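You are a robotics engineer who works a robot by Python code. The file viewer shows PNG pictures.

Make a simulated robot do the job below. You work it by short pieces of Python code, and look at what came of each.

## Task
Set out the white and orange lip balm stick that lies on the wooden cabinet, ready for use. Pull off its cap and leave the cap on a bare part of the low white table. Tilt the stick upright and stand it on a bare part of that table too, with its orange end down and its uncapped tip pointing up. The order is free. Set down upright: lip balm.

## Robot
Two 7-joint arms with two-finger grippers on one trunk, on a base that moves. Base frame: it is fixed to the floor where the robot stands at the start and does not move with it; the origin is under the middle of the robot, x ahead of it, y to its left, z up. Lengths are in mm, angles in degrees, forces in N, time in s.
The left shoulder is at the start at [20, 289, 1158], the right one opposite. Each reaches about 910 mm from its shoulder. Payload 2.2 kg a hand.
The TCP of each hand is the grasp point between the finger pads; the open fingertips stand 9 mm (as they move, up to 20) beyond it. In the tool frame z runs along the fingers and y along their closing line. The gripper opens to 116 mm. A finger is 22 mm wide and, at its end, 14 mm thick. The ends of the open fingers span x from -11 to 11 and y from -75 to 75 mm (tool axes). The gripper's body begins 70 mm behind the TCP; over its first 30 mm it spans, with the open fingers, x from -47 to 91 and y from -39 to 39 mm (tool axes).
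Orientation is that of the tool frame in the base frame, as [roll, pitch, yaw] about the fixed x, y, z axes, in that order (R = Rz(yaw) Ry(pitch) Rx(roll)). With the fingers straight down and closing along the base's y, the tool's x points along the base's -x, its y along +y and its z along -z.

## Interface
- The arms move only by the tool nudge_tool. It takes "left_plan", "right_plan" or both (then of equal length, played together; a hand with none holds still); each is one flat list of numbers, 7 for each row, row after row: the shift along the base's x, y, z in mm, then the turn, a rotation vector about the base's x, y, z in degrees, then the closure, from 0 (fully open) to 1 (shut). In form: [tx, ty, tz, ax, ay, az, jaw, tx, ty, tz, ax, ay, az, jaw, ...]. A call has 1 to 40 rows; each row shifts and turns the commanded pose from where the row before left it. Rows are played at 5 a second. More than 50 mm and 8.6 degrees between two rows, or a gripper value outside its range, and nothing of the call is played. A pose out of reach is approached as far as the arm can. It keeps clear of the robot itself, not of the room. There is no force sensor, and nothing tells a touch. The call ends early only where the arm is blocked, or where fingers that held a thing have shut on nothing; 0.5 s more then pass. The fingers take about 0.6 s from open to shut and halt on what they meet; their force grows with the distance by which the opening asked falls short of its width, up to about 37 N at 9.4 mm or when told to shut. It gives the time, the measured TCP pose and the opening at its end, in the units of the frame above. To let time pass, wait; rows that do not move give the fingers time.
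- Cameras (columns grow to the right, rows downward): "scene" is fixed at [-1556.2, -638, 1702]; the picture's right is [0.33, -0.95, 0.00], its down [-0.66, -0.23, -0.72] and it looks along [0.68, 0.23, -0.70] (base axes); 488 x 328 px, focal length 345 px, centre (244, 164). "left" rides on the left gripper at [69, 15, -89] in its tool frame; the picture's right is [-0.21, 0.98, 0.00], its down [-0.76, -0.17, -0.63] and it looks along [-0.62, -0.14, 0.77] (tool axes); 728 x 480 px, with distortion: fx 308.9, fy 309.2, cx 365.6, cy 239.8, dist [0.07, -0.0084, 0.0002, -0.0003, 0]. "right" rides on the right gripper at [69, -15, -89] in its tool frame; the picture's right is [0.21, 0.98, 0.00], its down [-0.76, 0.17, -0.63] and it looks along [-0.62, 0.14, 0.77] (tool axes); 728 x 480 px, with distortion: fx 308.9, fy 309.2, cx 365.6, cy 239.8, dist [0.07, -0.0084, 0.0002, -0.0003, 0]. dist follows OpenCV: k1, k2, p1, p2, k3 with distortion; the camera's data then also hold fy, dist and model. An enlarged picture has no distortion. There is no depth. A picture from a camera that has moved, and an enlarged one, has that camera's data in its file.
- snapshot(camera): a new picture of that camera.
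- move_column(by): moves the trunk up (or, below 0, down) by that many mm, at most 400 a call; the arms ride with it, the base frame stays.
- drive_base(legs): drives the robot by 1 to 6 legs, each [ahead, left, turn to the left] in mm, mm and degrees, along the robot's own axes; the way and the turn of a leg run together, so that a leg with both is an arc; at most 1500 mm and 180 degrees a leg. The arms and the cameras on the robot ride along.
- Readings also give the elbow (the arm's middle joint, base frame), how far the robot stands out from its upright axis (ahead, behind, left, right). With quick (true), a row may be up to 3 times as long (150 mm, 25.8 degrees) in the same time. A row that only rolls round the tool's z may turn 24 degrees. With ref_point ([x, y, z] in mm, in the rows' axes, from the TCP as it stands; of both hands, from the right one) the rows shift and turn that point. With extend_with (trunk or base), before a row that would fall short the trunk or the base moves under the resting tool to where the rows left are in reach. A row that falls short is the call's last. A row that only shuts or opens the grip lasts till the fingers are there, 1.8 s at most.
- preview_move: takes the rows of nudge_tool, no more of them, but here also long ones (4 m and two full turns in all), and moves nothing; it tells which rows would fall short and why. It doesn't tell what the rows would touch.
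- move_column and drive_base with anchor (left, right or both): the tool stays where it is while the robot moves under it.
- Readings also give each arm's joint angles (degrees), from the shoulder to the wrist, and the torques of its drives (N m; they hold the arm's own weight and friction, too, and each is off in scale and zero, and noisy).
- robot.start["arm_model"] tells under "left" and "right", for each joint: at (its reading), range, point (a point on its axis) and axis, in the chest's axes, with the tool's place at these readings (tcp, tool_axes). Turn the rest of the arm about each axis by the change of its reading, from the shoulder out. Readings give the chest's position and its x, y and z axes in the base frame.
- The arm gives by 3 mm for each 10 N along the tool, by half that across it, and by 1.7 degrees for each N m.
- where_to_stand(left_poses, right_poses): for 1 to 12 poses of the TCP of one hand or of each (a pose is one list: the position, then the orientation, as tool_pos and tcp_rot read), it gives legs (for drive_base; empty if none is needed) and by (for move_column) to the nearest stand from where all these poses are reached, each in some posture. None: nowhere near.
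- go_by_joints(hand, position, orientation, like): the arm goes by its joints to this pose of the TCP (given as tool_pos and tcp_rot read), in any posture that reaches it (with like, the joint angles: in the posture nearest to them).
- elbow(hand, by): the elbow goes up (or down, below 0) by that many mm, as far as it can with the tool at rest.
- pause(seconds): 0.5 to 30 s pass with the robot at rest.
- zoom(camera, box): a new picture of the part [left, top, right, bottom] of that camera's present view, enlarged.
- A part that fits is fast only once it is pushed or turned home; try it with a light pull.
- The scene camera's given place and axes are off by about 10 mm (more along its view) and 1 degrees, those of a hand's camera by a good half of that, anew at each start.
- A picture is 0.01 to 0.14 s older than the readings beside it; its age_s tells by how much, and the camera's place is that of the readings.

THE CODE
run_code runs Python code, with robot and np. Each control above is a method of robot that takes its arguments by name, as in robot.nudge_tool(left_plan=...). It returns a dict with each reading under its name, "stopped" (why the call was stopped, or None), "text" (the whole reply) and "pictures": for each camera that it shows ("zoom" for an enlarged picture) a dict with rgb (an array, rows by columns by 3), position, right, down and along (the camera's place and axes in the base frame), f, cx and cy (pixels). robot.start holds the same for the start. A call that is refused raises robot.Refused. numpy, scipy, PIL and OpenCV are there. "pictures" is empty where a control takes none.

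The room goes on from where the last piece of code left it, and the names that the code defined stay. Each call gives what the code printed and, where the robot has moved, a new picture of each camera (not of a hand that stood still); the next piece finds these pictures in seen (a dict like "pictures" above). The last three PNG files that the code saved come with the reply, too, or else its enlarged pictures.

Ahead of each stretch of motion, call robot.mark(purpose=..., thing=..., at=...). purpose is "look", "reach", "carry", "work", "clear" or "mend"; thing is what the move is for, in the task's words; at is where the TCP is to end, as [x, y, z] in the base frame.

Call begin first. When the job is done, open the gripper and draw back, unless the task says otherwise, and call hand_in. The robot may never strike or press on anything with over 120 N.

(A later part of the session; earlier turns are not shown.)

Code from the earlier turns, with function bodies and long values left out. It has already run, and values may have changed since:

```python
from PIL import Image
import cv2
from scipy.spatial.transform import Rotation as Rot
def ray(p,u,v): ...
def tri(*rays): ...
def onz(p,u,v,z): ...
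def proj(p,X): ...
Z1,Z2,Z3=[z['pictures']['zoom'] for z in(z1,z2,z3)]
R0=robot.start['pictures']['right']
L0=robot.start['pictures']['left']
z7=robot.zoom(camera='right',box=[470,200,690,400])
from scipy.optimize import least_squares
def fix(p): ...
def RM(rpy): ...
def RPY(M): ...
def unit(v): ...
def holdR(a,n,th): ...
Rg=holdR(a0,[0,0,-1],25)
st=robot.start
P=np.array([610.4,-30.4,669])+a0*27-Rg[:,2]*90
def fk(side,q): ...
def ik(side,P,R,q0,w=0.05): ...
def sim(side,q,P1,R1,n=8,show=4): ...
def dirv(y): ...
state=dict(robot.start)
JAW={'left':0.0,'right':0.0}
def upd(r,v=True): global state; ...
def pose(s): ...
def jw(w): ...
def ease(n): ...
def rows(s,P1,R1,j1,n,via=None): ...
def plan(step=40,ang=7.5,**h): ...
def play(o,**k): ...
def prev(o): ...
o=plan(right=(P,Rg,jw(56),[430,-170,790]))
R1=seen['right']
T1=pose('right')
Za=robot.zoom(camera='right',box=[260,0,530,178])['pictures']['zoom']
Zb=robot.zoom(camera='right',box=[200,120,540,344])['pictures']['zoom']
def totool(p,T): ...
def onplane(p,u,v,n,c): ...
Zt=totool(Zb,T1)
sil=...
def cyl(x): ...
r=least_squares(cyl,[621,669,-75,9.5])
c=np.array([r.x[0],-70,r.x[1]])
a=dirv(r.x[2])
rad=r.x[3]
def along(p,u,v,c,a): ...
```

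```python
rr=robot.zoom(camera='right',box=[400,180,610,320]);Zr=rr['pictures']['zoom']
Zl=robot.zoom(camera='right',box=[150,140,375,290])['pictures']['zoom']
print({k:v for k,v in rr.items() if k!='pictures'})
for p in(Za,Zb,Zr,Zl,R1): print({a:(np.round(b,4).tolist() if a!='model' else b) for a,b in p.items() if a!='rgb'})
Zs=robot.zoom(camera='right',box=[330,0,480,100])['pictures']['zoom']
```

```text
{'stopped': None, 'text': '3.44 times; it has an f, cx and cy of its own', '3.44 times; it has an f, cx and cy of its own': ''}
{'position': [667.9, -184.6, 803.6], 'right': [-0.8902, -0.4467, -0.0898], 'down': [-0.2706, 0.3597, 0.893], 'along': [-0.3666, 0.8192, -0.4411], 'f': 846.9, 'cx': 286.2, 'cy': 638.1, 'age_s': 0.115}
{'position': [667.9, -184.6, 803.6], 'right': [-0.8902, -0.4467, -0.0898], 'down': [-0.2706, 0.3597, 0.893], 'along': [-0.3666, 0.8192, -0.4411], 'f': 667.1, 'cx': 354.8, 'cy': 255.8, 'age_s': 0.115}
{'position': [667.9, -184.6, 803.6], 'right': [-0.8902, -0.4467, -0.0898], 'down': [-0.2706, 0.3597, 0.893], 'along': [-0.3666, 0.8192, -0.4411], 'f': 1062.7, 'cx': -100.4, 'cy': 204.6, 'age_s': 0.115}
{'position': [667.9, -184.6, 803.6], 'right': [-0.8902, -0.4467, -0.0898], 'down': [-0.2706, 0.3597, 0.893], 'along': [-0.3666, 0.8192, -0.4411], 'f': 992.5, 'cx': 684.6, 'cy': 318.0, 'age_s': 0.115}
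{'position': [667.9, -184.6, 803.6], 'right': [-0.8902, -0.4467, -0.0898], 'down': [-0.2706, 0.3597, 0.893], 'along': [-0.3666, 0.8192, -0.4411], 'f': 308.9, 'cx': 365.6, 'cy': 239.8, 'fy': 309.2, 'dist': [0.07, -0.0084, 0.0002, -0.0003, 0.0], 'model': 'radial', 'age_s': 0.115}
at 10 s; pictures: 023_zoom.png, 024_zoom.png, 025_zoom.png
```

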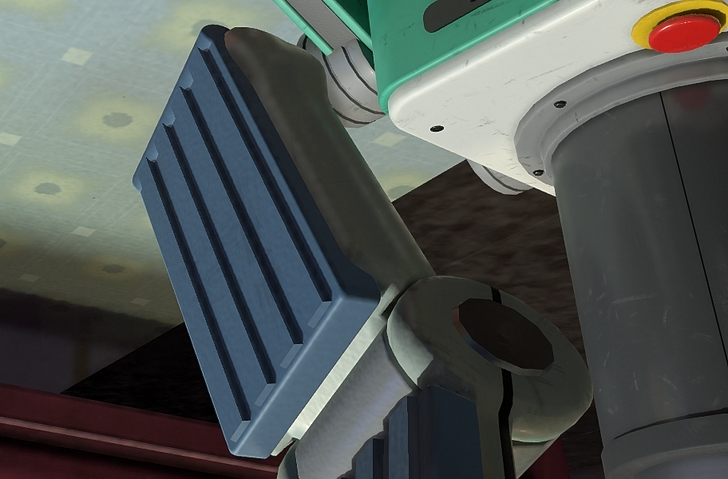

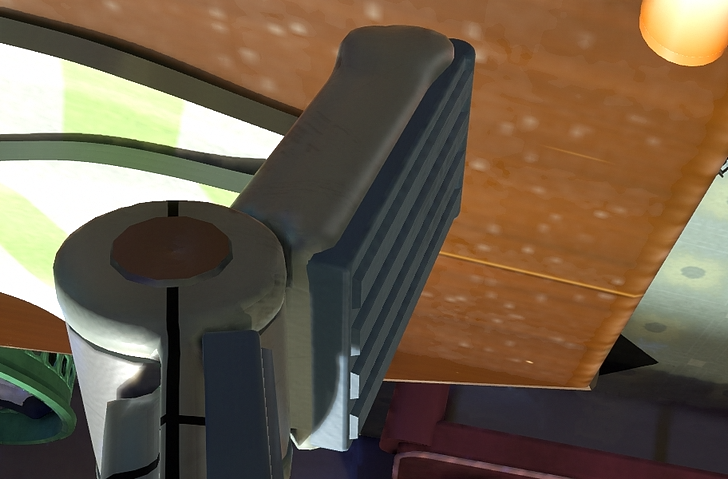

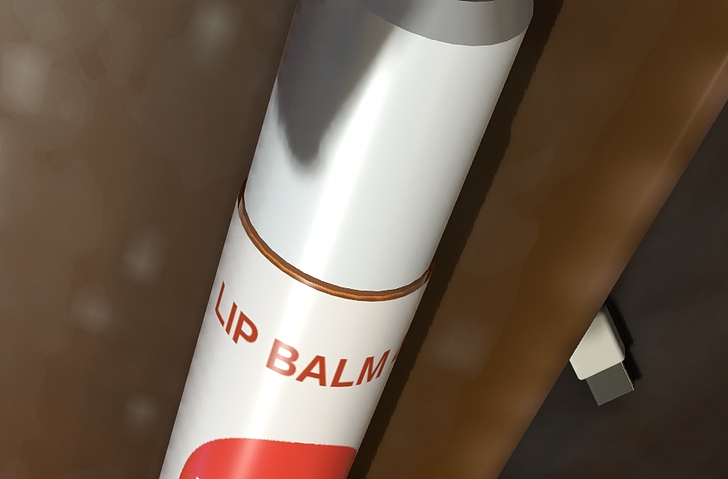

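```python
L1=seen['left'] if 'left' in seen else None
ZLa=robot.zoom(camera='left',box=[90,220,300,360])['pictures']['zoom']
ZLb=robot.zoom(camera='left',box=[460,155,700,315])['pictures']['zoom']
def crop(p,box,k,name):
    im=Image.fromarray(np.array(p['rgb']).astype('uint8')).crop(box);im=im.resize((im.width*k,im.height*k),Image.BICUBIC)
    im.save(name)
def br(p,g=0.55):
    q=dict(p);q['rgb']=(255*(np.array(p['rgb'])/255.)**g).astype('uint8');return q
crop(br(R0),(0,120,240,310),4,'a.png')
Image.fromarray(br(ZLa)['rgb']).save('b.png');Image.fromarray(br(ZLb)['rgb']).save('c.png')
```

```text
at 10 s; pictures: a.png, b.png, c.png
```

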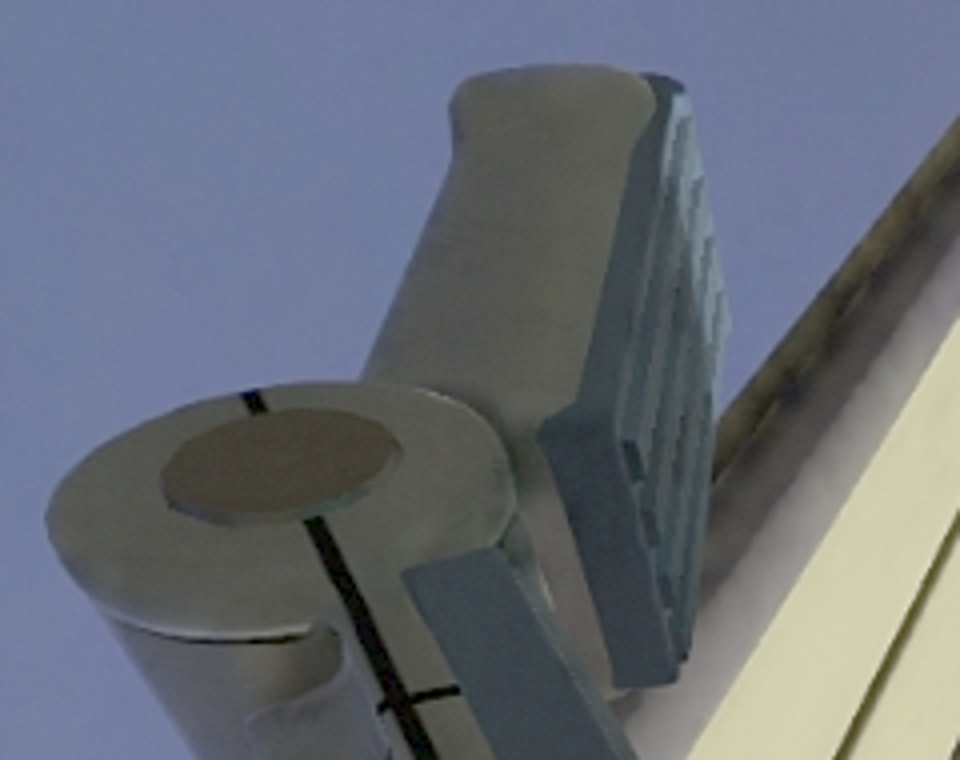

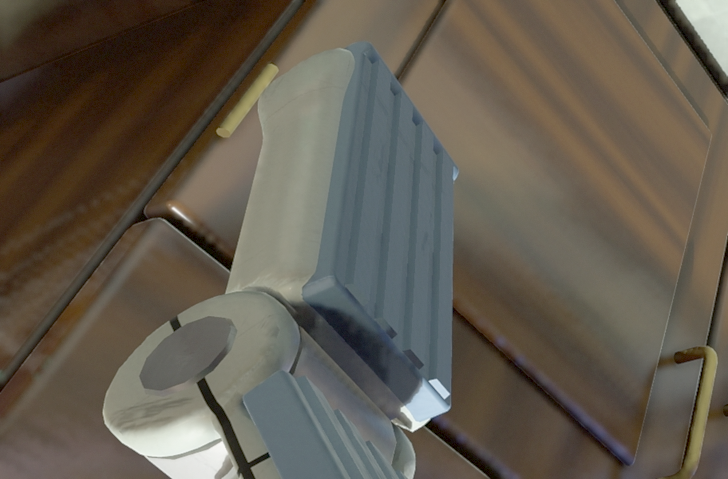

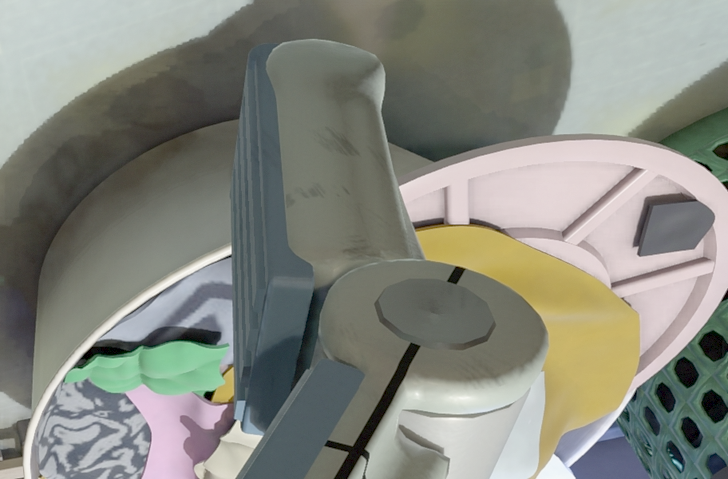

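```python
Z7=z7['pictures']['zoom']
def camM(p): return np.c_[p['right'],p['down'],p['along']]
NOM={}
for s,sg in(('left',1),('right',-1)):
    Rn=RM(st[s+'_tcp_rot']).T@camM(st['pictures'][s]);NOM[s]=[np.array([69,15.2*sg,-89.2]),Rn]
Mi=np.diag([1,-1,1.]);Mc=np.diag([-1,1,1.])
Rn=Rot.from_matrix([NOM['left'][1],Mi@NOM['right'][1]@Mc]).mean().as_matrix();NOM['left'][1]=Rn;NOM['right'][1]=Mi@Rn@Mc
def camtool(p,s,d):
    q=dict(p);M=Rot.from_rotvec(d[3:6],degrees=True).as_matrix()@NOM[s][1]
    q['position']=NOM[s][0]+d[:3];q['right'],q['down'],q['along']=M.T;return q
def toolof(p,s):
    R=Rot.from_matrix(camM(p)@NOM[s][1].T).as_matrix();return np.array(p['position'])-R@NOM[s][0],R
def camw(p,s,d=None):
    d=CAL[s] if d is None else d
    t,R=toolof(p,s);q=camtool(p,s,d);q['position']=t+R@q['position']
    for k in('right','down','along'):q[k]=R@q[k]
    return q
c4=lambda u,v:(u/4-.375,120+v/4-.375)
# tip+,tip-,base+,base-,knuckle
obs=[('right',Zr,1,1,[(203,30),(131,181),(341,293),(231,455),(506,338)]),
('right',Zl,-1,1,[(475,47),(459,214),(349,265),(348,451),(171,248)]),
('right',Z7,1,0,[(322,50),(247,158),(385,243),(272,350),(512,312)]),
('right',R0,-1,0,[c4(684,88),c4(731,325),c4(612,408),c4(684,682),c4(281,461)]),
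('left',ZLa,-1,0,[(369,43),(459,171),(334,279),(450,408),(188,353)]),
('left',ZLb,1,0,[(251,49),None,(271,279),(244,432),(435,311)])]
def res(x):
    D={'left':x[:6],'right':x[6:12]};w,L,z0,z1,kx,ky,kz,g=x[12:20];out=[]
    for s,p,sg,k,qs in obs:
        cp=camtool(p,s,D[s]);h=[57.2,27.4][k]+g;z=[z0,z1][k]
        X=[(w,sg*h,z),(-w,sg*h,z),(w,sg*h,z-L),(-w,sg*h,z-L),(kx,sg*(h+ky),z-kz)]
        for Xi,q in zip(X,qs):
            if q is not None: out+=list((proj(cp,Xi)-q)/p['f']/0.003)
    for d in D.values(): out+=list(d[:3]/4)+list(d[3:]/0.6)
    out+=[(z0-8.6)/0.5,(w-10.5)/1,g/0.5]
    return out
r=least_squares(res,np.r_[np.zeros(12),10.5,40,9,17,13,12,50,0]);print(r.x.round(2).tolist(),r.fun)
CAL={'left':r.x[:6],'right':r.x[6:12]};xf=r.x
sil0=[('right',)+sil[0],('right',)+sil[1],('left',)+sil[2]]
def stickfit():
    global sil
    sil=[(camw(p,s),q) for s,p,q in sil0]
    r=least_squares(cyl,[621,669,-75,9.5]);print(r.x,r.fun)
    c=np.array([r.x[0],-70,r.x[1]]);a=dirv(r.x[2]);rad=r.x[3]
    A_,B_,C_=[x[0] for x in sil]
    print({n:round(along(A_,*q,c,a),1) for n,q in dict(oL=(248,392),oR=(320,411),seamL=(323,112),seamR=(428,152),capR=(485,10)).items()})
    print('top lines',np.array([along(A_,*q,c+[0,0,rad],a) for q in[(280,421),(370,162),(413,18)]]))
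    print('Z3 cap end',along(B_,306,237,c,a),'seam',along(B_,388,202,c,a),along(B_,402,273,c,a),'Z2 orange',along(C_,450,206,c,a))
    print('coin',tri(ray(C_,218,309),ray(B_,216,230)))
stickfit()
```

```text
[28.78, 4.22, 3.42, -0.03, -9.01, -0.84, 10.27, -1.09, 11.72, 0.92, -8.94, 0.23, 13.32, 33.39, 8.36, 16.3, 10.34, 14.23, 36.44, 6.18] [ 18.5   4.2  11.5   6.3  -3.9  -3.4  -8.3  -7.8 -12.8   5.1  -8.1   0.8
  -5.    3.3   7.4  -0.7   9.9  -5.5   7.8  11.3  -3.3   1.1 -12.4  -0.9
  10.8  -0.    2.7  -7.1  -3.6  -8.2  22.    7.4  25.6   9.2 -22.6   1.2
  -9.5  -7.9 -11.2  -6.    7.9   2.8  12.3   0.9 -10.9   1.6  -4.7  -4.8
  -0.7  -3.8 -22.6  11.8  10.4   1.    1.8  -5.7   6.3  -3.4   7.2   1.1
   0.9  -0.  -15.   -1.4   2.6  -0.3   2.9   1.5 -14.9   0.4  -0.5   2.8
  12.4]
[629.6 725.5 -75.4   5.3] [-0.4 -0.7 -0.5 -0.2 -0.1 -0.5 -0.4 -0.4 -0.2 -0.4  1.3  1.7  2.1  1.8
  0.3  0.6  0.8  0.3  0.1  0. ]
{'oL': np.float64(27.3), 'oR': np.float64(28.8), 'seamL': np.float64(70.4), 'seamR': np.float64(70.5), 'capR': np.float64(82.8)}
top lines [31.1 71.9 83.8]
Z3 cap end 68.2203853409319 seam 46.37577286962372 45.016166684317625 Z2 orange -77.42812263124999
coin (array([ 675.7, -139.7,  705.2]), [7.131485025770759, 7.1314850257708375])
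at 10 s; pictures: none, as the robot has not moved
```

```python
def fpts(x,sg,k):
    w,L,z0,z1,kx,ky,kz,g,t0,t1,w2=x[12:23]
    h=[57.2,27.4][k]+g;z=[z0,z1][k];t=np.radians([t0,t1][k]);s_,c_=np.sin(t),np.cos(t)
    return [(w,sg*h,z),(-w,sg*h,z),(w2,sg*(h+L*s_),z-L*c_),(-w2,sg*(h+L*s_),z-L*c_),(kx,sg*(h+ky*c_+kz*s_),z-kz*c_+ky*s_)]
def res(x):
    D={'left':x[:6],'right':x[6:12]};out=[]
    for s,p,sg,k,qs in obs:
        cp=camtool(p,s,D[s])
        for Xi,q in zip(fpts(x,sg,k),qs):
            if q is not None: out+=list((proj(cp,Xi)-q)/p['f']/0.004)
    for d in D.values(): out+=list(d[:3]/5)+list(d[3:]/0.6)
    out+=[(x[14]-8.6)/0.7,(x[12]-10.5)/1,x[19]/1.0]
    return out
r=least_squares(res,np.r_[np.zeros(12),10.5,40,9,17,13,12,50,0,0,0,10.5]);print(r.x.round(2).tolist(),r.fun)
CAL={'left':r.x[:6],'right':r.x[6:12]};xf=r.x
stickfit()
```

```text
[-7.88, -0.79, 12.49, 0.11, 0.21, -0.18, -19.2, 2.33, 20.02, 0.64, 0.34, -0.5, 9.07, 33.79, 7.96, 16.19, 10.26, 9.22, 37.89, -3.12, -19.23, 2.96, 8.92] [ 1.7 -0.   1.7  0.7  0.8 -0.5  0.4  0.3  0.4  0.5 -0.5 -0.  -0.5 -0.6
  0.8 -1.1  0.  -0.4  0.6  0.1  1.   1.2  0.1 -0.2 -2.3 -1.2 -1.2 -0.1
 -0.4 -1.5  1.5 -0.8  0.8  0.4 -0.7  2.3 -2.   0.6 -0.4  0.1  0.6 -0.3
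  0.1 -0.4  0.1 -0.5 -0.   0.5 -0.1  0.6 -0.5 -0.1  0.  -0.4 -0.3 -0.
  0.1  0.3 -1.6 -0.2  2.5  0.2  0.4 -0.3 -3.8  0.5  4.   1.1  0.6 -0.8
 -0.9 -1.4 -3.1]
[617.6 666.6 -76.6   8.6] [ 0.7 -0.2 -0.1 -0.1 -0.4 -0.1 -0.   0.   0.2 -0.2  4.5  4.6 -4.1 -4.3
 -0.8 -0.6 -0.5  0.5  0.4  0.4]
{'oL': np.float64(-42.3), 'oR': np.float64(-40.0), 'seamL': np.float64(19.9), 'seamR': np.float64(20.3), 'capR': np.float64(40.4)}
top lines [-38.3  20.5  40. ]
Z3 cap end 61.453531320798916 seam 39.290109557613505 38.22591548682519 Z2 orange -59.39970504247345
coin (array([ 652.8, -137.7,  643.2]), [1.1531043448604406, 1.1531043448605258])
at 10 s; pictures: none, as the robot has not moved
```

```python
crop(br(R0,.8),(490,105,620,200),6,'a.png');crop(br(R1,.8),(435,0,585,110),6,'b.png');crop(br(L0,.8),(80,60,220,140),6,'c.png')
```

```text
at 10 s; pictures: a.png, b.png, c.png
```

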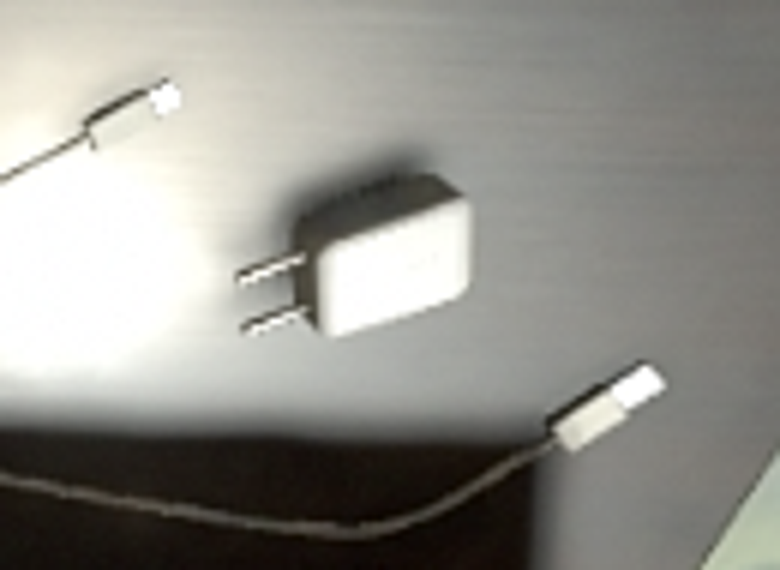

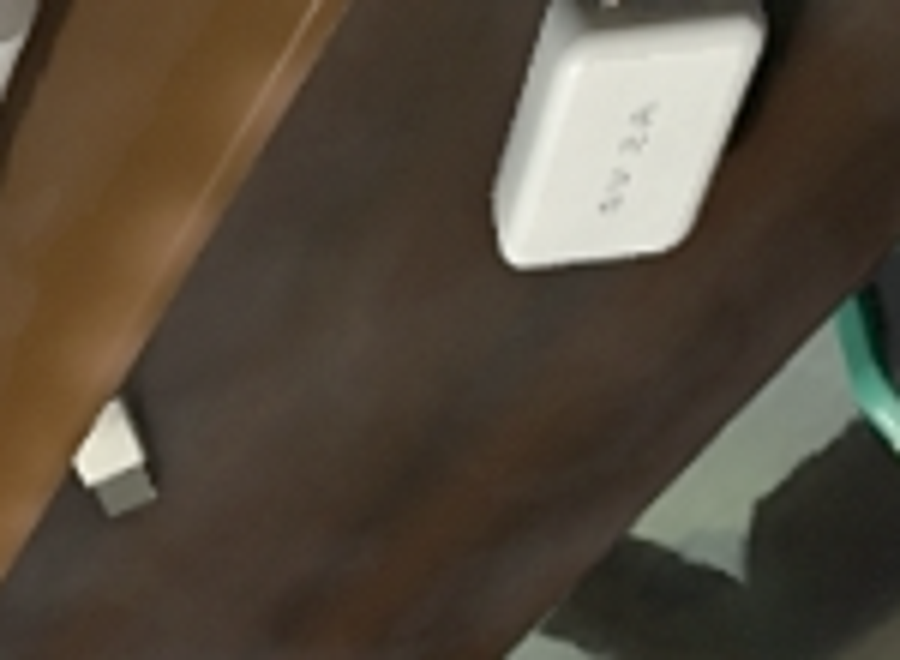

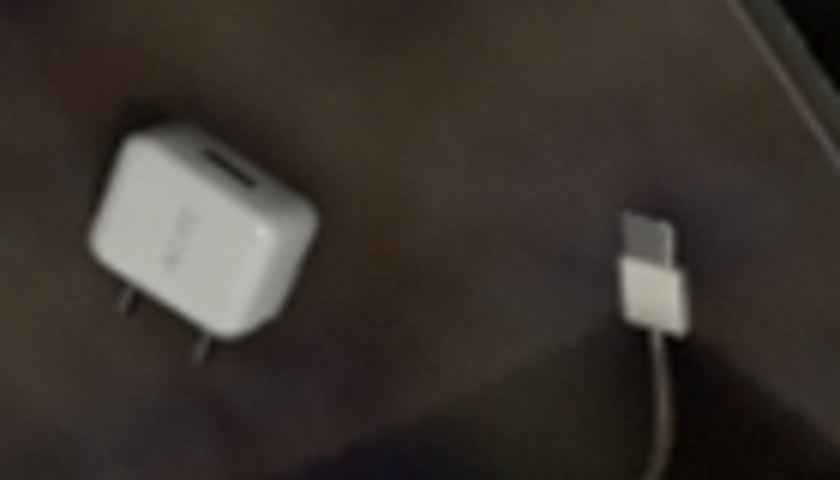

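```python
cc=lambda x0,y0,u,v:(x0+(u+.5)/6-.5,y0+(v+.5)/6-.5)
ties=[[('right',R0,cc(490,105,397,268)),('right',R1,cc(435,0,632,150)),('left',L0,cc(80,60,180,236))],
[('right',R0,cc(490,105,637,386)),('right',R1,cc(435,0,125,492)),('left',L0,cc(80,60,646,238)),('left',L1,(61,167))],
[('right',Z3,(216,230)),('left',Z2,(218,309))],
[('right',R0,(670,101)),('right',Za,(645,346))],
[('right',R0,(595,216)),('left',L0,(250,151)),('left',L1,(155,217))]]
def perp(p,q,X):
    o,d=ray(p,*q);v=unit(np.array(X)-o);return np.cross(d,v)
def circ(c,a,r):
    u=unit(np.cross(a,[0.01,0.02,1] if abs(a[2])<.9 else [1,0,0]));v=np.cross(a,u);t=np.linspace(0,2*np.pi,361)
    return c+r*(np.outer(np.cos(t),u)+np.outer(np.sin(t),v))
def res2(x,v=False):
    D={'left':x[:6],'right':x[6:12]};out=[]
    for s,p,sg,k,qs in obs:
        cp=camtool(p,s,D[s])
        for Xi,q in zip(fpts(x,sg,k),qs):
            if q is not None: out+=list((proj(cp,np.array(Xi)+[0,sg*k*x[23],0])-q)/p['f']/0.004)
    for s,d in D.items(): out+=list(NOM[s][1].T@d[:3]/[3.5,3.5,10])+list(d[3:]/0.5)
    out+=[(x[14]-8)/1.5,(x[12]-10.3)/.7,x[19]/3,x[23]/6]
    n0=len(out)
    for T in ties:
        W=[(camw(p,s,D[s]),q) for s,p,q in T];X,_=tri(*[ray(p,*q) for p,q in W])
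        if v:print(X)
        for p,q in W: out+=list(perp(p,q,X)/0.003)
    n1=len(out)
    c=np.array([x[24],-70,x[25]]);a=dirv(x[26]);rad=x[27];so,ss,sc=x[28:31]
    W=[camw(p,s,D[s]) for s,p,q in sil0]
    for k,(s,p,qs) in enumerate(sil0):
        for q in qs:
            o,d=ray(W[k],*q);out.append((abs((c-o)@unit(np.cross(d,a)))-rad)*[1.5,.7,.4][k])
    out+=[(along(W[0],*q,c+[0,0,rad],a)-t)/1 for q,t in[((280,421),so+1),((370,162),ss),((413,18),sc-2)]]
    out+=[(along(W[1],306,237,c,a)-sc)/1.5,(along(W[1],395,237,c,a)-ss)/1.5,(along(W[2],450,206,c,a)-so)/3]
    if v:print(np.array(out[:n0]),np.array(out[n0:n1]),np.array(out[n1:]),sep='\n')
    return out
r=least_squares(res2,np.r_[xf,0,618,669,-76,9,-30,30,52]);print(r.x.round(2).tolist());res2(r.x,True)
print(np.sqrt(np.diag(np.linalg.inv(r.jac.T@r.jac))))
X2=r.x;CAL={'left':X2[:6],'right':X2[6:12]}
```

```text
[4.35, 2.1, -4.26, 0.07, 0.11, -0.12, -8.93, -0.49, 5.11, 0.48, -0.09, -0.54, 10.8, 40.1, 7.55, 17.13, 12.37, 10.99, 45.05, 7.54, -19.26, 3.9, 10.73, -6.54, 619.11, 668.03, -76.08, 9.11, -34.76, 29.66, 52.76]
[409.6 -42.  379.1]
[436.1  71.2 362.4]
[ 643.9 -138.8  659.8]
[301.7 110.6 354.3]
[537.9 141.2 366.5]
[ 0.7 -0.2  0.8  0.4  1.1 -0.3  0.4  0.3  0.6  0.3  0.8  0.3  0.6 -0.4
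  0.8 -0.7  0.1 -0.1  0.7  0.2  1.3  1.1  0.3 -0.6 -2.2 -1.5 -1.4 -0.6
 -0.5 -1.7  0.8 -0.9  0.2  0.1 -0.9  2.4 -1.9  0.6 -0.6  0.5  0.5  0.3
 -0.1 -0.1  0.  -0.3  0.1  0.6 -0.1  0.7 -0.4  0.2  0.1 -0.8 -0.2 -0.2
  0.1 -0.1  0.3 -0.3 -0.6  0.1  0.2 -0.2 -0.7  1.   0.9  1.  -0.2 -1.1
 -0.3  0.7  2.5 -1.1]
[-0.2  0.3  0.1  0.1  0.3  0.   0.  -0.4  0.3  0.4 -0.2 -0.1 -0.5  0.2
  0.3 -0.1 -0.7  0.4  0.4  0.6 -0.5 -0.2  0.5  0.2 -0.3 -0.3  0.2  0.6
  0.1  0.1 -0.6 -0.4  0.2  0.  -1.2 -1.2  2.2  0.9  0.3 -1.5  0.9 -1.6]
[ 0.8 -0.4 -0.2  0.1 -0.2  0.2  0.2  0.1  0.2 -0.6 -0.   0.1 -0.3  0.1
 -0.6 -0.3 -0.1 -0.2 -0.2 -0.2  0.  -0.  -0.2  0.4  0.1 -0. ]
[1.3 0.4 1.7 0.2 0.2 0.2 1.  0.2 1.7 0.1 0.2 0.1 0.2 0.7 1.4 1.4 0.5 0.4
 0.9 1.  0.3 0.4 0.2 0.6 0.4 1.8 0.4 0.2 1.7 1.3 1.3]
at 10 s; pictures: none, as the robot has not moved
```

```python
c=np.array([X2[24],-70,X2[25]]);a=dirv(X2[26]);G=c+a*(X2[28]+30)
Rg=holdR(a,[0,0,-1],20);Pg=G-Rg[:,2]*15.2
print(Pg)
robot.mark(purpose='reach',thing='lip balm stick',at=Pg.tolist())
o=plan(step=25,right=(Pg-Rg[:,2]*28,Rg,jw(36)))
play(o)
```

```text
[619.2 -70.4 682.3]
{'stopped': None, 't': 10.5, 'left_tool_pos': [391.7, 532.4, 702.7], 'left_tcp_rot': [-179.9, -0.1, 179.9], 'left_width': 114.3, 'left_joint angles': [130.1, 47.7, 18.5, 117.5, 99.5, 44.7, -130.9], 'left_joint torques': [19.69, -4.14, 7.37, -2.61, -0.16, -0.12, 0.05], 'left_elbow': [208.6, 691.5, 1147.5], 'right_tool_pos': [619.4, -81.3, 710.2], 'right_tcp_rot': [-179.9, 20.2, -76.4], 'right_width': 34.8, 'right_joint angles': [96.5, 23.2, 54.5, 57.3, -43.5, -63.1, -86.1], 'right_joint torques': [23.52, 0.37, 6.29, -3.83, 0.59, -0.1, 0.08], 'right_elbow': [339.5, -267.4, 1030.4], "right joints allow a turn about the tool's z of": [290.0, -90.0], 'trunk travel left (down, up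)': [-151.0, 339.0], 'robot x, y, heading': [-23.4, 143.1, -0.2], 'stands out': [713.0, 292.0, 637.0, 491.0], 'chest position': [-20.8, 142.4, 1007.1]}
at 11 s; pictures: scene, right
```

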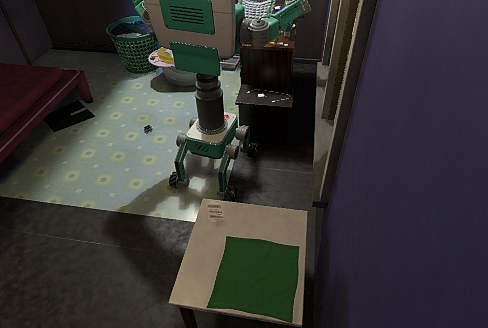

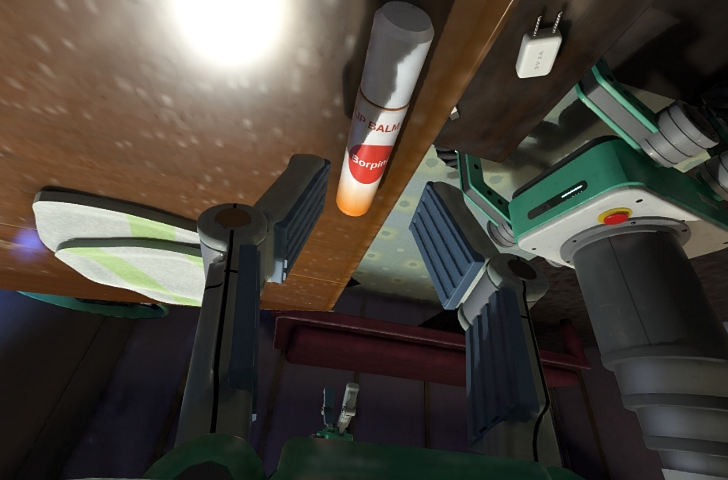

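```python
R2=seen['right']
Zd=robot.zoom(camera='right',box=[215,0,560,228])['pictures']['zoom']
Ze=robot.zoom(camera='right',box=[205,120,545,344])['pictures']['zoom']
def draw(p,s,curves,name,k=2,g=.8):
    im=cv2.resize(br(p,g)['rgb'],None,fx=k,fy=k,interpolation=cv2.INTER_CUBIC);w=camw(p,s) if s else p
    for C in curves:
        for X in C: 
            u=(proj(w,X)+.5)*k-.5
            if np.all(np.abs(u)<1e4): cv2.circle(im,(int(round(u[0])),int(round(u[1]))),1 if len(C)>9 else 3,(0,255,0),-1)
    Image.fromarray(im).save(name)
draw(Zd,'right',[circ(c+a*s,a,X2[27])[::6] for s in X2[28:31]],'a.png')
draw(Ze,'right',[],'b.png',g=.6)
print(toolof(Zd,'right')[0],RPY(toolof(Zd,'right')[1]))
```

```text
[618.8 -81.1 709.1] [-180.    20.1  -76.3]
at 11 s; pictures: a.png, b.png
```

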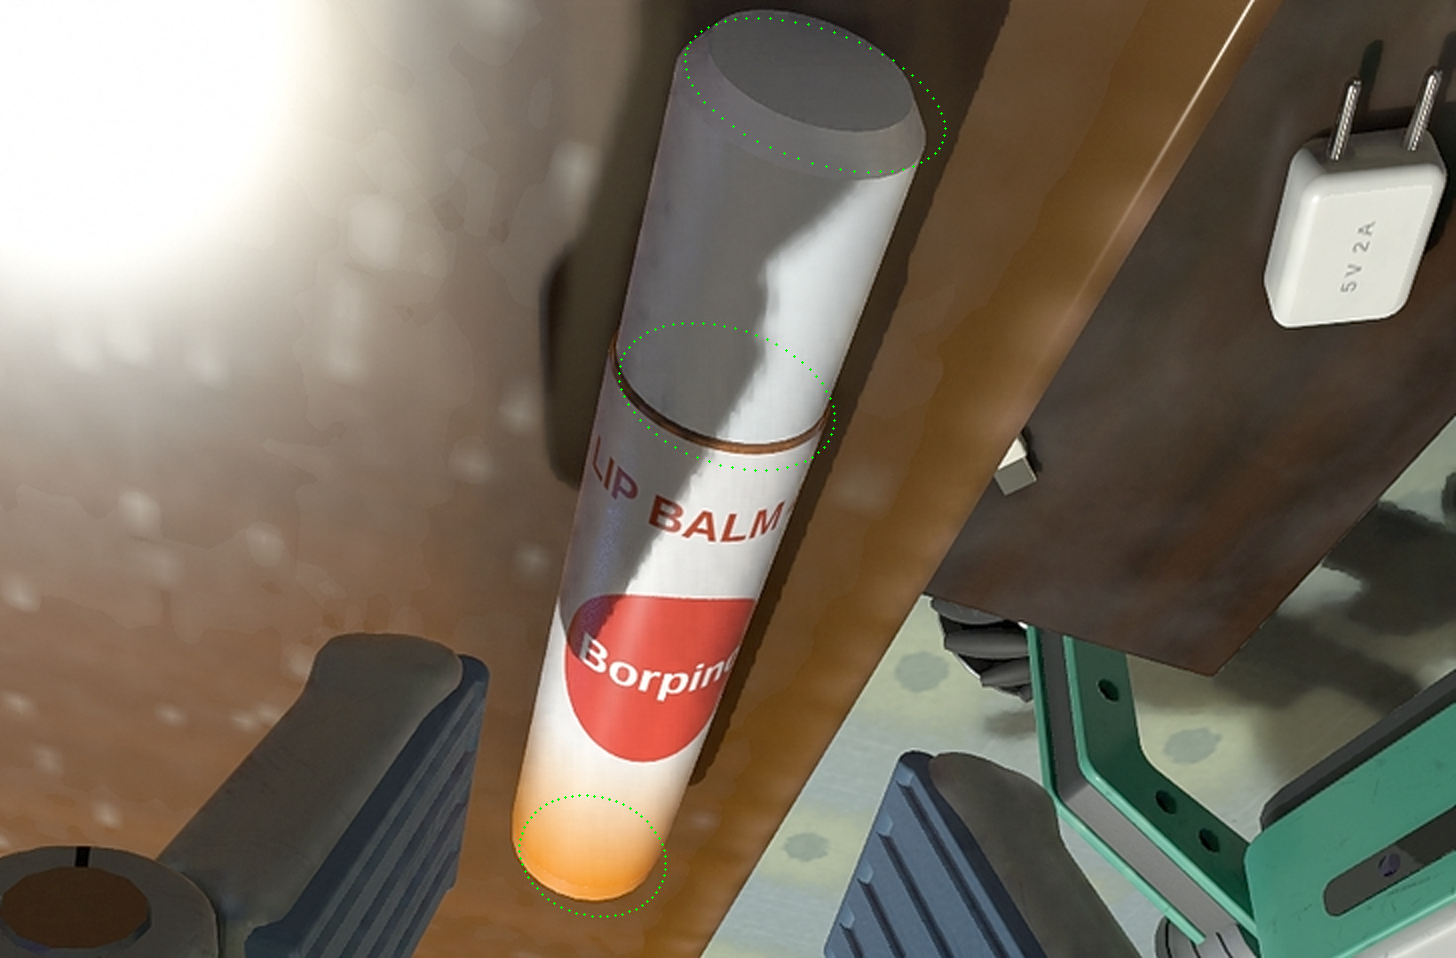

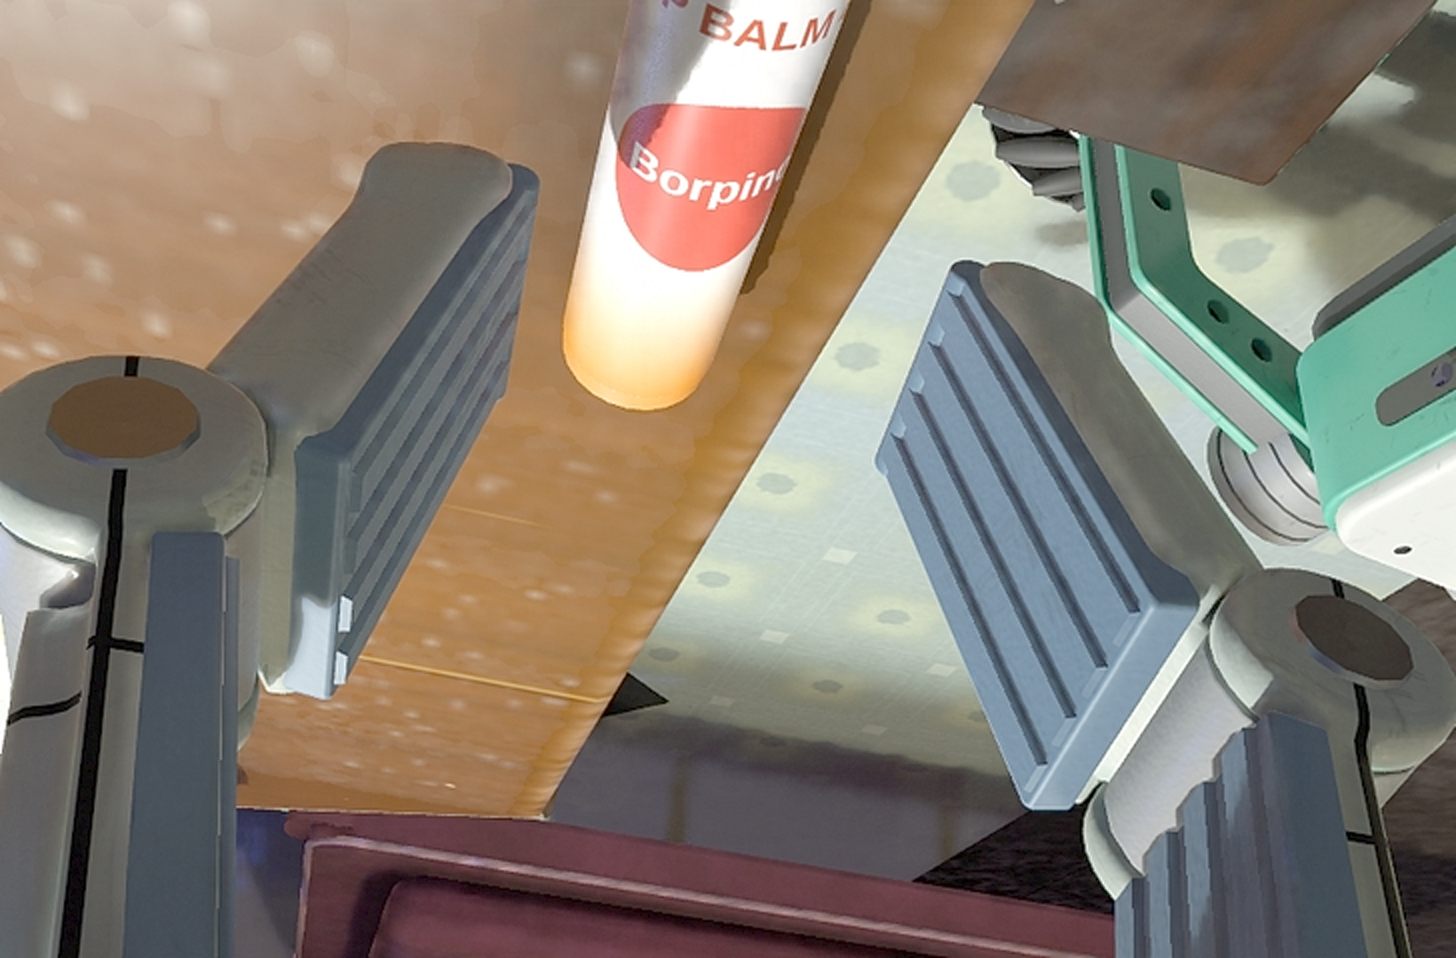

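```python
h2=lambda L:[((u+.5)/2-.5,(v+.5)/2-.5) for u,v in L]
def dcirc(p,q,C):
    o,d=ray(p,*q);return np.min(np.linalg.norm(np.cross(C-o,d),axis=1))
def scirc(p,q,c,a,r):
    o,d=ray(p,*q);X=o+d*((c-o)@a)/(d@a);e=X-c;n=np.linalg.norm(e);m=unit(np.cross(np.cross(a,e/n),d))
    return (n-r)*abs(m@(e/n))
ob3=[(1,h2([(955,266),(875,462),(1153,603),(1026,808),(1354,636)])),(-1,h2([(539,176),(505,396),(349,460),(332,697),(125,416)]))]
def res3(x,v=False):
    out=res2(x[:31]);n0=len(out);d_=x[6:12];W=camw(Zd,'right',d_);W['position']=W['position']+x[35:38]
    c=np.array([x[24],-70,x[25]]);a=dirv(x[26]);rad=x[27];so,ss,sc=x[28:31]
    for q in h2([(676,75),(613,345),(561,585),(513,822),(923,155),(829,420),(765,590),(662,870)]):
        o,d=ray(W,*q);out.append((abs((c-o)@unit(np.cross(d,a)))-rad)*5)
    for q in h2([(616,368),(650,415),(700,440),(760,449),(810,436)]): out.append(scirc(W,q,c+a*ss,a,rad)*4)
    for q in h2([(709,40),(760,10),(850,32),(912,98),(860,131),(770,106)]): out.append(scirc(W,q,c+a*sc,a,x[31])*4)
    for q in h2([(530,872),(595,900),(645,887)]): out.append(scirc(W,q,c+a*(so+1),a,rad)*3)
    y=np.array(x[:31]);y[15]=x[32];y[21]=x[33];y[19]=x[34]-27.4;cp=camtool(Ze,'right',d_)
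    for sg,qs in ob3:
        for Xi,q in zip(fpts(y,sg,1),qs): out+=list((proj(cp,Xi)-q)/Ze['f']/0.004)
    out+=list(x[35:38]/0.7)
    if v: print(np.array(out[n0:]))
    return out
r=least_squares(res3,np.r_[X2,7.4,19,5,18,0,0,0]);print(r.x.round(2).tolist());res3(r.x,True)
print(np.sqrt(np.diag(np.linalg.inv(r.jac.T@r.jac))));X3=r.x
```

```text
[4.47, 2.06, -4.79, 0.04, 0.13, -0.13, -8.87, -0.28, 4.5, 0.53, 0.0, -0.45, 10.85, 40.34, 7.32, 16.94, 12.38, 11.07, 45.13, 7.73, -19.34, 3.79, 10.65, -6.62, 619.16, 667.86, -76.35, 9.28, -34.19, 30.46, 53.33, 7.12, 16.97, 10.4, 17.78, -0.8, 0.47, 0.4]
[-2.4  0.1  1.3  1.2 -1.6  0.3  0.3  1.7 -0.2  0.5  0.  -0.3 -0.4  0.2
  0.2  0.  -0.3  0.3 -0.2  0.3 -0.5  0.1  0.1 -0.   0.4  0.4  0.4 -0.7
  0.2  0.1  0.3  1.1  0.7  0.3  0.3 -0.6  0.6 -1.4 -0.1  0.3  0.2  0.3
 -1.1  0.7  0.6]
[1.2 0.4 1.6 0.2 0.2 0.2 0.9 0.2 1.6 0.1 0.1 0.1 0.2 0.6 1.4 1.4 0.4 0.3
 0.8 0.9 0.3 0.4 0.2 0.6 0.4 1.7 0.2 0.1 1.4 1.1 1.1 0.2 1.4 0.4 0.3 0.3
 0.5 0.6]
at 11 s; pictures: none, as the robot has not moved
```

```python
CAL={'left':X3[:6],'right':X3[6:12]}
c=np.array([X3[24],-70,X3[25]]);a=dirv(X3[26]);G=c+a*(X3[28]+31);RAD=X3[27]
Rg=holdR(a,[0,0,-1],20);Pg=G-Rg[:,2]*14.3;print(Pg)
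o=plan(step=9,right=(Pg,Rg,None))
play(o)
play({'right':[[0,0,0,0,0,0,jw(22)],[0,0,0,0,0,0,1.0]]})
```

```text
[619.6 -71.7 681.3]
{'stopped': None, 't': 11.8, 'left_tool_pos': [393.0, 532.4, 702.4], 'left_tcp_rot': [-179.8, 0.0, 179.9], 'left_width': 114.3, 'left_joint angles': [130.1, 47.7, 18.5, 117.5, 99.5, 44.7, -130.9], 'left_joint torques': [18.67, -4.11, 7.66, -3.46, -0.12, -0.17, 0.03], 'left_elbow': [208.6, 691.5, 1147.5], 'right_tool_pos': [622.0, -71.8, 683.0], 'right_tcp_rot': [-179.9, 19.7, -76.3], 'right_width': 34.8, 'right_joint angles': [93.8, 21.0, 54.0, 54.6, -43.4, -61.6, -86.9], 'right_joint torques': [20.77, -0.72, 4.67, -2.12, 0.44, 0.28, 0.27], 'right_elbow': [345.6, -256.7, 1014.9], "right joints allow a turn about the tool's z of": [290.0, -90.0], 'trunk travel left (down, up)': [-151.0, 339.0], 'robot x, y, heading': [-23.3, 143.1, -0.2], 'stands out': [714.0, 292.0, 637.0, 477.0], 'chest position': [-20.3, 142.4, 1007.2]}
{'stopped': None, 't': 13.3, 'left_tool_pos': [393.1, 532.4, 702.1], 'left_tcp_rot': [-179.8, -0.1, 179.9], 'left_width': 114.3, 'left_joint angles': [130.0, 47.7, 18.6, 117.4, 99.6, 44.7, -131.0], 'left_joint torques': [19.7, -3.7, 7.89, -2.81, -0.11, -0.16, 0.06], 'left_elbow': [208.6, 691.5, 1147.5], 'right_tool_pos': [621.9, -71.5, 682.7], 'right_tcp_rot': [-180.0, 19.8, -76.4], 'right_width': 15.4, 'right_joint angles': [93.8, 21.0, 54.0, 54.5, -43.2, -61.7, -87.0], 'right_joint torques': [20.87, 0.0, 3.99, -2.32, 0.26, -0.07, 0.21], 'right_elbow': [345.6, -256.7, 1014.9], "right joints allow a turn about the tool's z of": [290.0, -90.0], 'trunk travel left (down, up)': [-151.0, 339.0], 'robot x, y, heading': [-23.4, 143.1, -0.2], 'stands out': [714.0, 292.0, 637.0, 477.0], 'chest position': [-20.3, 142.4, 1007.1]}
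at 13 s; pictures: scene, right
```

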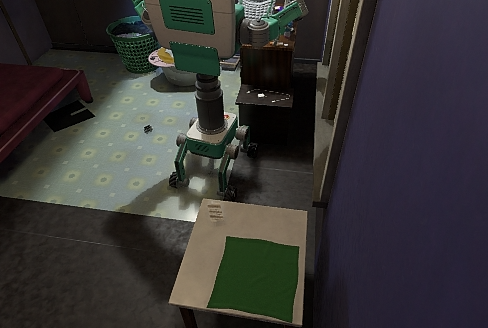

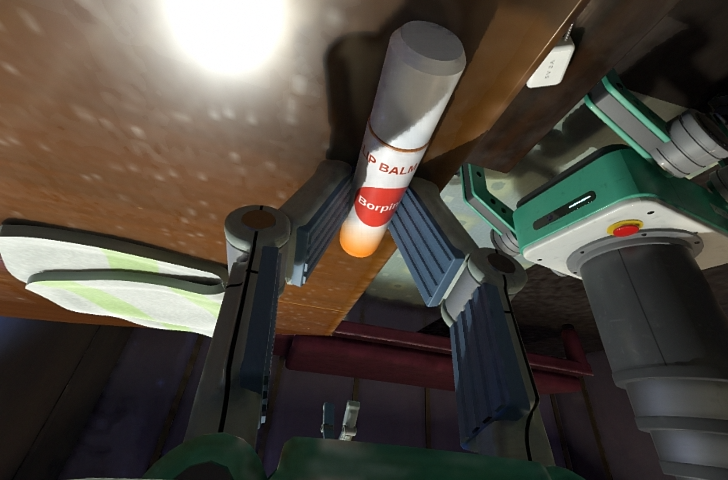

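```python
Zf=robot.zoom(camera='right',box=[190,10,600,280])['pictures']['zoom']
draw(Zf,'right',[circ(c+a*s,a,RAD)[::6] for s in X3[28:31]],'a.png',g=.65)
print(toolof(Zf,'right')[0])
```

```text
[620.  -69.9 683.2]
at 13 s; pictures: a.png
```

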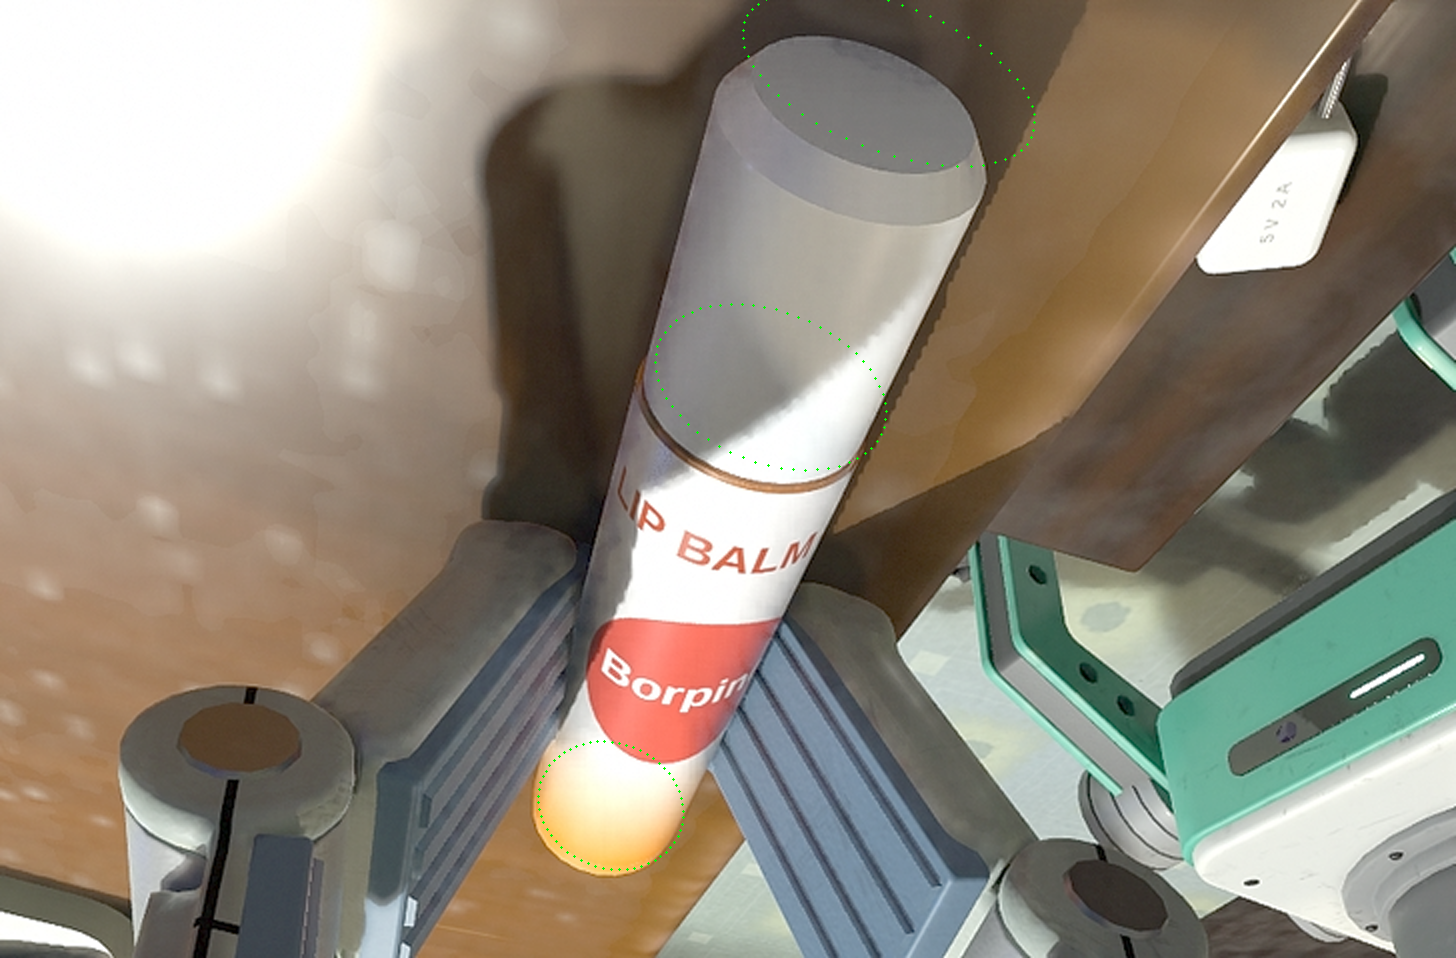

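```python
LS=X3[29]-X3[28];LC=X3[30]-X3[28];print(LS,LC)
def axis_of(x): 
    t,p=np.radians(x[3:5]);return np.array([np.cos(t)*np.cos(p),np.sin(p),-np.sin(t)*np.cos(p)])
def fit_in_tool(views,x0=(-29,0,25,20,0)):
    def f(x):
        c=x[:3];a=axis_of(x);out=[]
        for W,sl,cs in views:
            for q in sl:
                o,d=ray(W,*q);out.append(abs((c-o)@unit(np.cross(d,a)))-RAD)
            for s,r_,qs in cs:
                for q in qs: out.append(scirc(W,q,c+a*s,a,r_))
        return out
    r=least_squares(f,x0);print('orange end, tilt, side',r.x,'res',np.abs(r.fun).max().round(2));return r.x
H=fit_in_tool([(camtool(Zf,'right',CAL['right']),h2([(714,98),(640,375),(590,570),(536,785),(984,195),(857,465),(785,615),(675,835)]),
 [(LS,RAD,h2([(644,405),(680,450),(735,480),(790,488),(835,477)])),(LC,X3[31],h2([(748,65),(810,36),(900,54),(976,132),(920,173),(820,146)])),(1,RAD,h2([(545,845),(610,877),(655,862)]))])])
C=np.array(state['chest position'])
for yaw in(55,65):
  Ru=holdR([0,0,1],dirv(yaw),22)
  q=sim('right',state['right_joint angles'],pose('right')[0]+[0,0,60]-C,pose('right')[1],n=2,show=2)
  q=sim('right',q,[470,-40,-230],Ru,n=12,show=3)
  q=sim('right',q,[520,-40,-375],Ru,n=3,show=3)
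  Pu=C+[470,-40,-230]
  prev({'right':[[0,0,60,0,0,0,1],[*(Pu-pose('right')[0]-[0,0,60]),*Rot.from_matrix(Ru@pose('right')[1].T).as_rotvec(degrees=True),1],[50,0,-145,0,0,0,1]]})
```

```text
64.64667501096721 87.52122505372219
orange end, tilt, side [-28.9   0.2  25.7  19.5  -0.2] res 0.37
   2 [ 99.   21.9  54.3  56.5 -42.5 -65.8 -84.9] 0.0 elbow [ 361.8 -401.3   38.3] wrist [ 658.8 -282.2  -69. ]
   3 [110.3  26.8  47.7  88.9 -66.7 -38.6 -84.5] 0.0 elbow [ 337.6 -432.5   98.7] wrist [ 552.9 -228.2  -61.8]
   6 [ 111.5   30.5   48.1  109.5 -121.   -29.7  -62.7] 0.1 elbow [ 326.2 -453.8  101.8] wrist [ 455.6 -201.9  -81.7]
   9 [  99.3   37.6   57.9  120.8 -162.   -35.7  -67.9] 0.0 elbow [ 319.4 -489.9   34.7] wrist [ 387.9 -196.7 -117.7]
   12 [  62.    44.4   94.3  123.5 -162.   -30.7 -127.9] 0.0 elbow [ 266.6 -521.2 -128.6] wrist [ 359.6 -197.7 -152.3]
   3 [  44.6   36.1  100.8   99.1 -162.   -13.9 -144.1] 0.0 elbow [ 240.5 -478.3 -216.5] wrist [ 409.5 -197.7 -297.3]
every row is in reach
   2 [ 99.   21.9  54.3  56.5 -42.5 -65.8 -84.9] 0.0 elbow [ 361.8 -401.3   38.3] wrist [ 658.8 -282.2  -69. ]
   3 [109.1  28.5  49.2  89.  -66.  -38.  -88.4] 0.0 elbow [ 335.4 -441.8   91.2] wrist [ 553.3 -236.3  -64.4]
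   6 [ 109.4   33.6   49.9  108.7 -117.4  -25.3  -72.6] 0.1 elbow [ 321.  -470.5   88.1] wrist [ 461.8 -218.2  -86.3]
   9 [  96.5   41.    60.6  118.2 -158.1  -25.   -78.9] 0.0 elbow [ 308.4 -507.4   20.1] wrist [ 404.9 -216.9 -121.9]
   12 [  78.4   44.8   77.   119.1 -162.   -14.2 -121.9] 0.0 elbow [ 288.9 -523.8  -61.4] wrist [ 388.6 -214.5 -152.3]
   3 [  59.9   36.4   82.5   94.3 -162.     0.  -135.7] 0.0 elbow [ 284.  -480.  -157.8] wrist [ 438.6 -214.5 -297.3]
every row is in reach
at 13 s; pictures: scene
```

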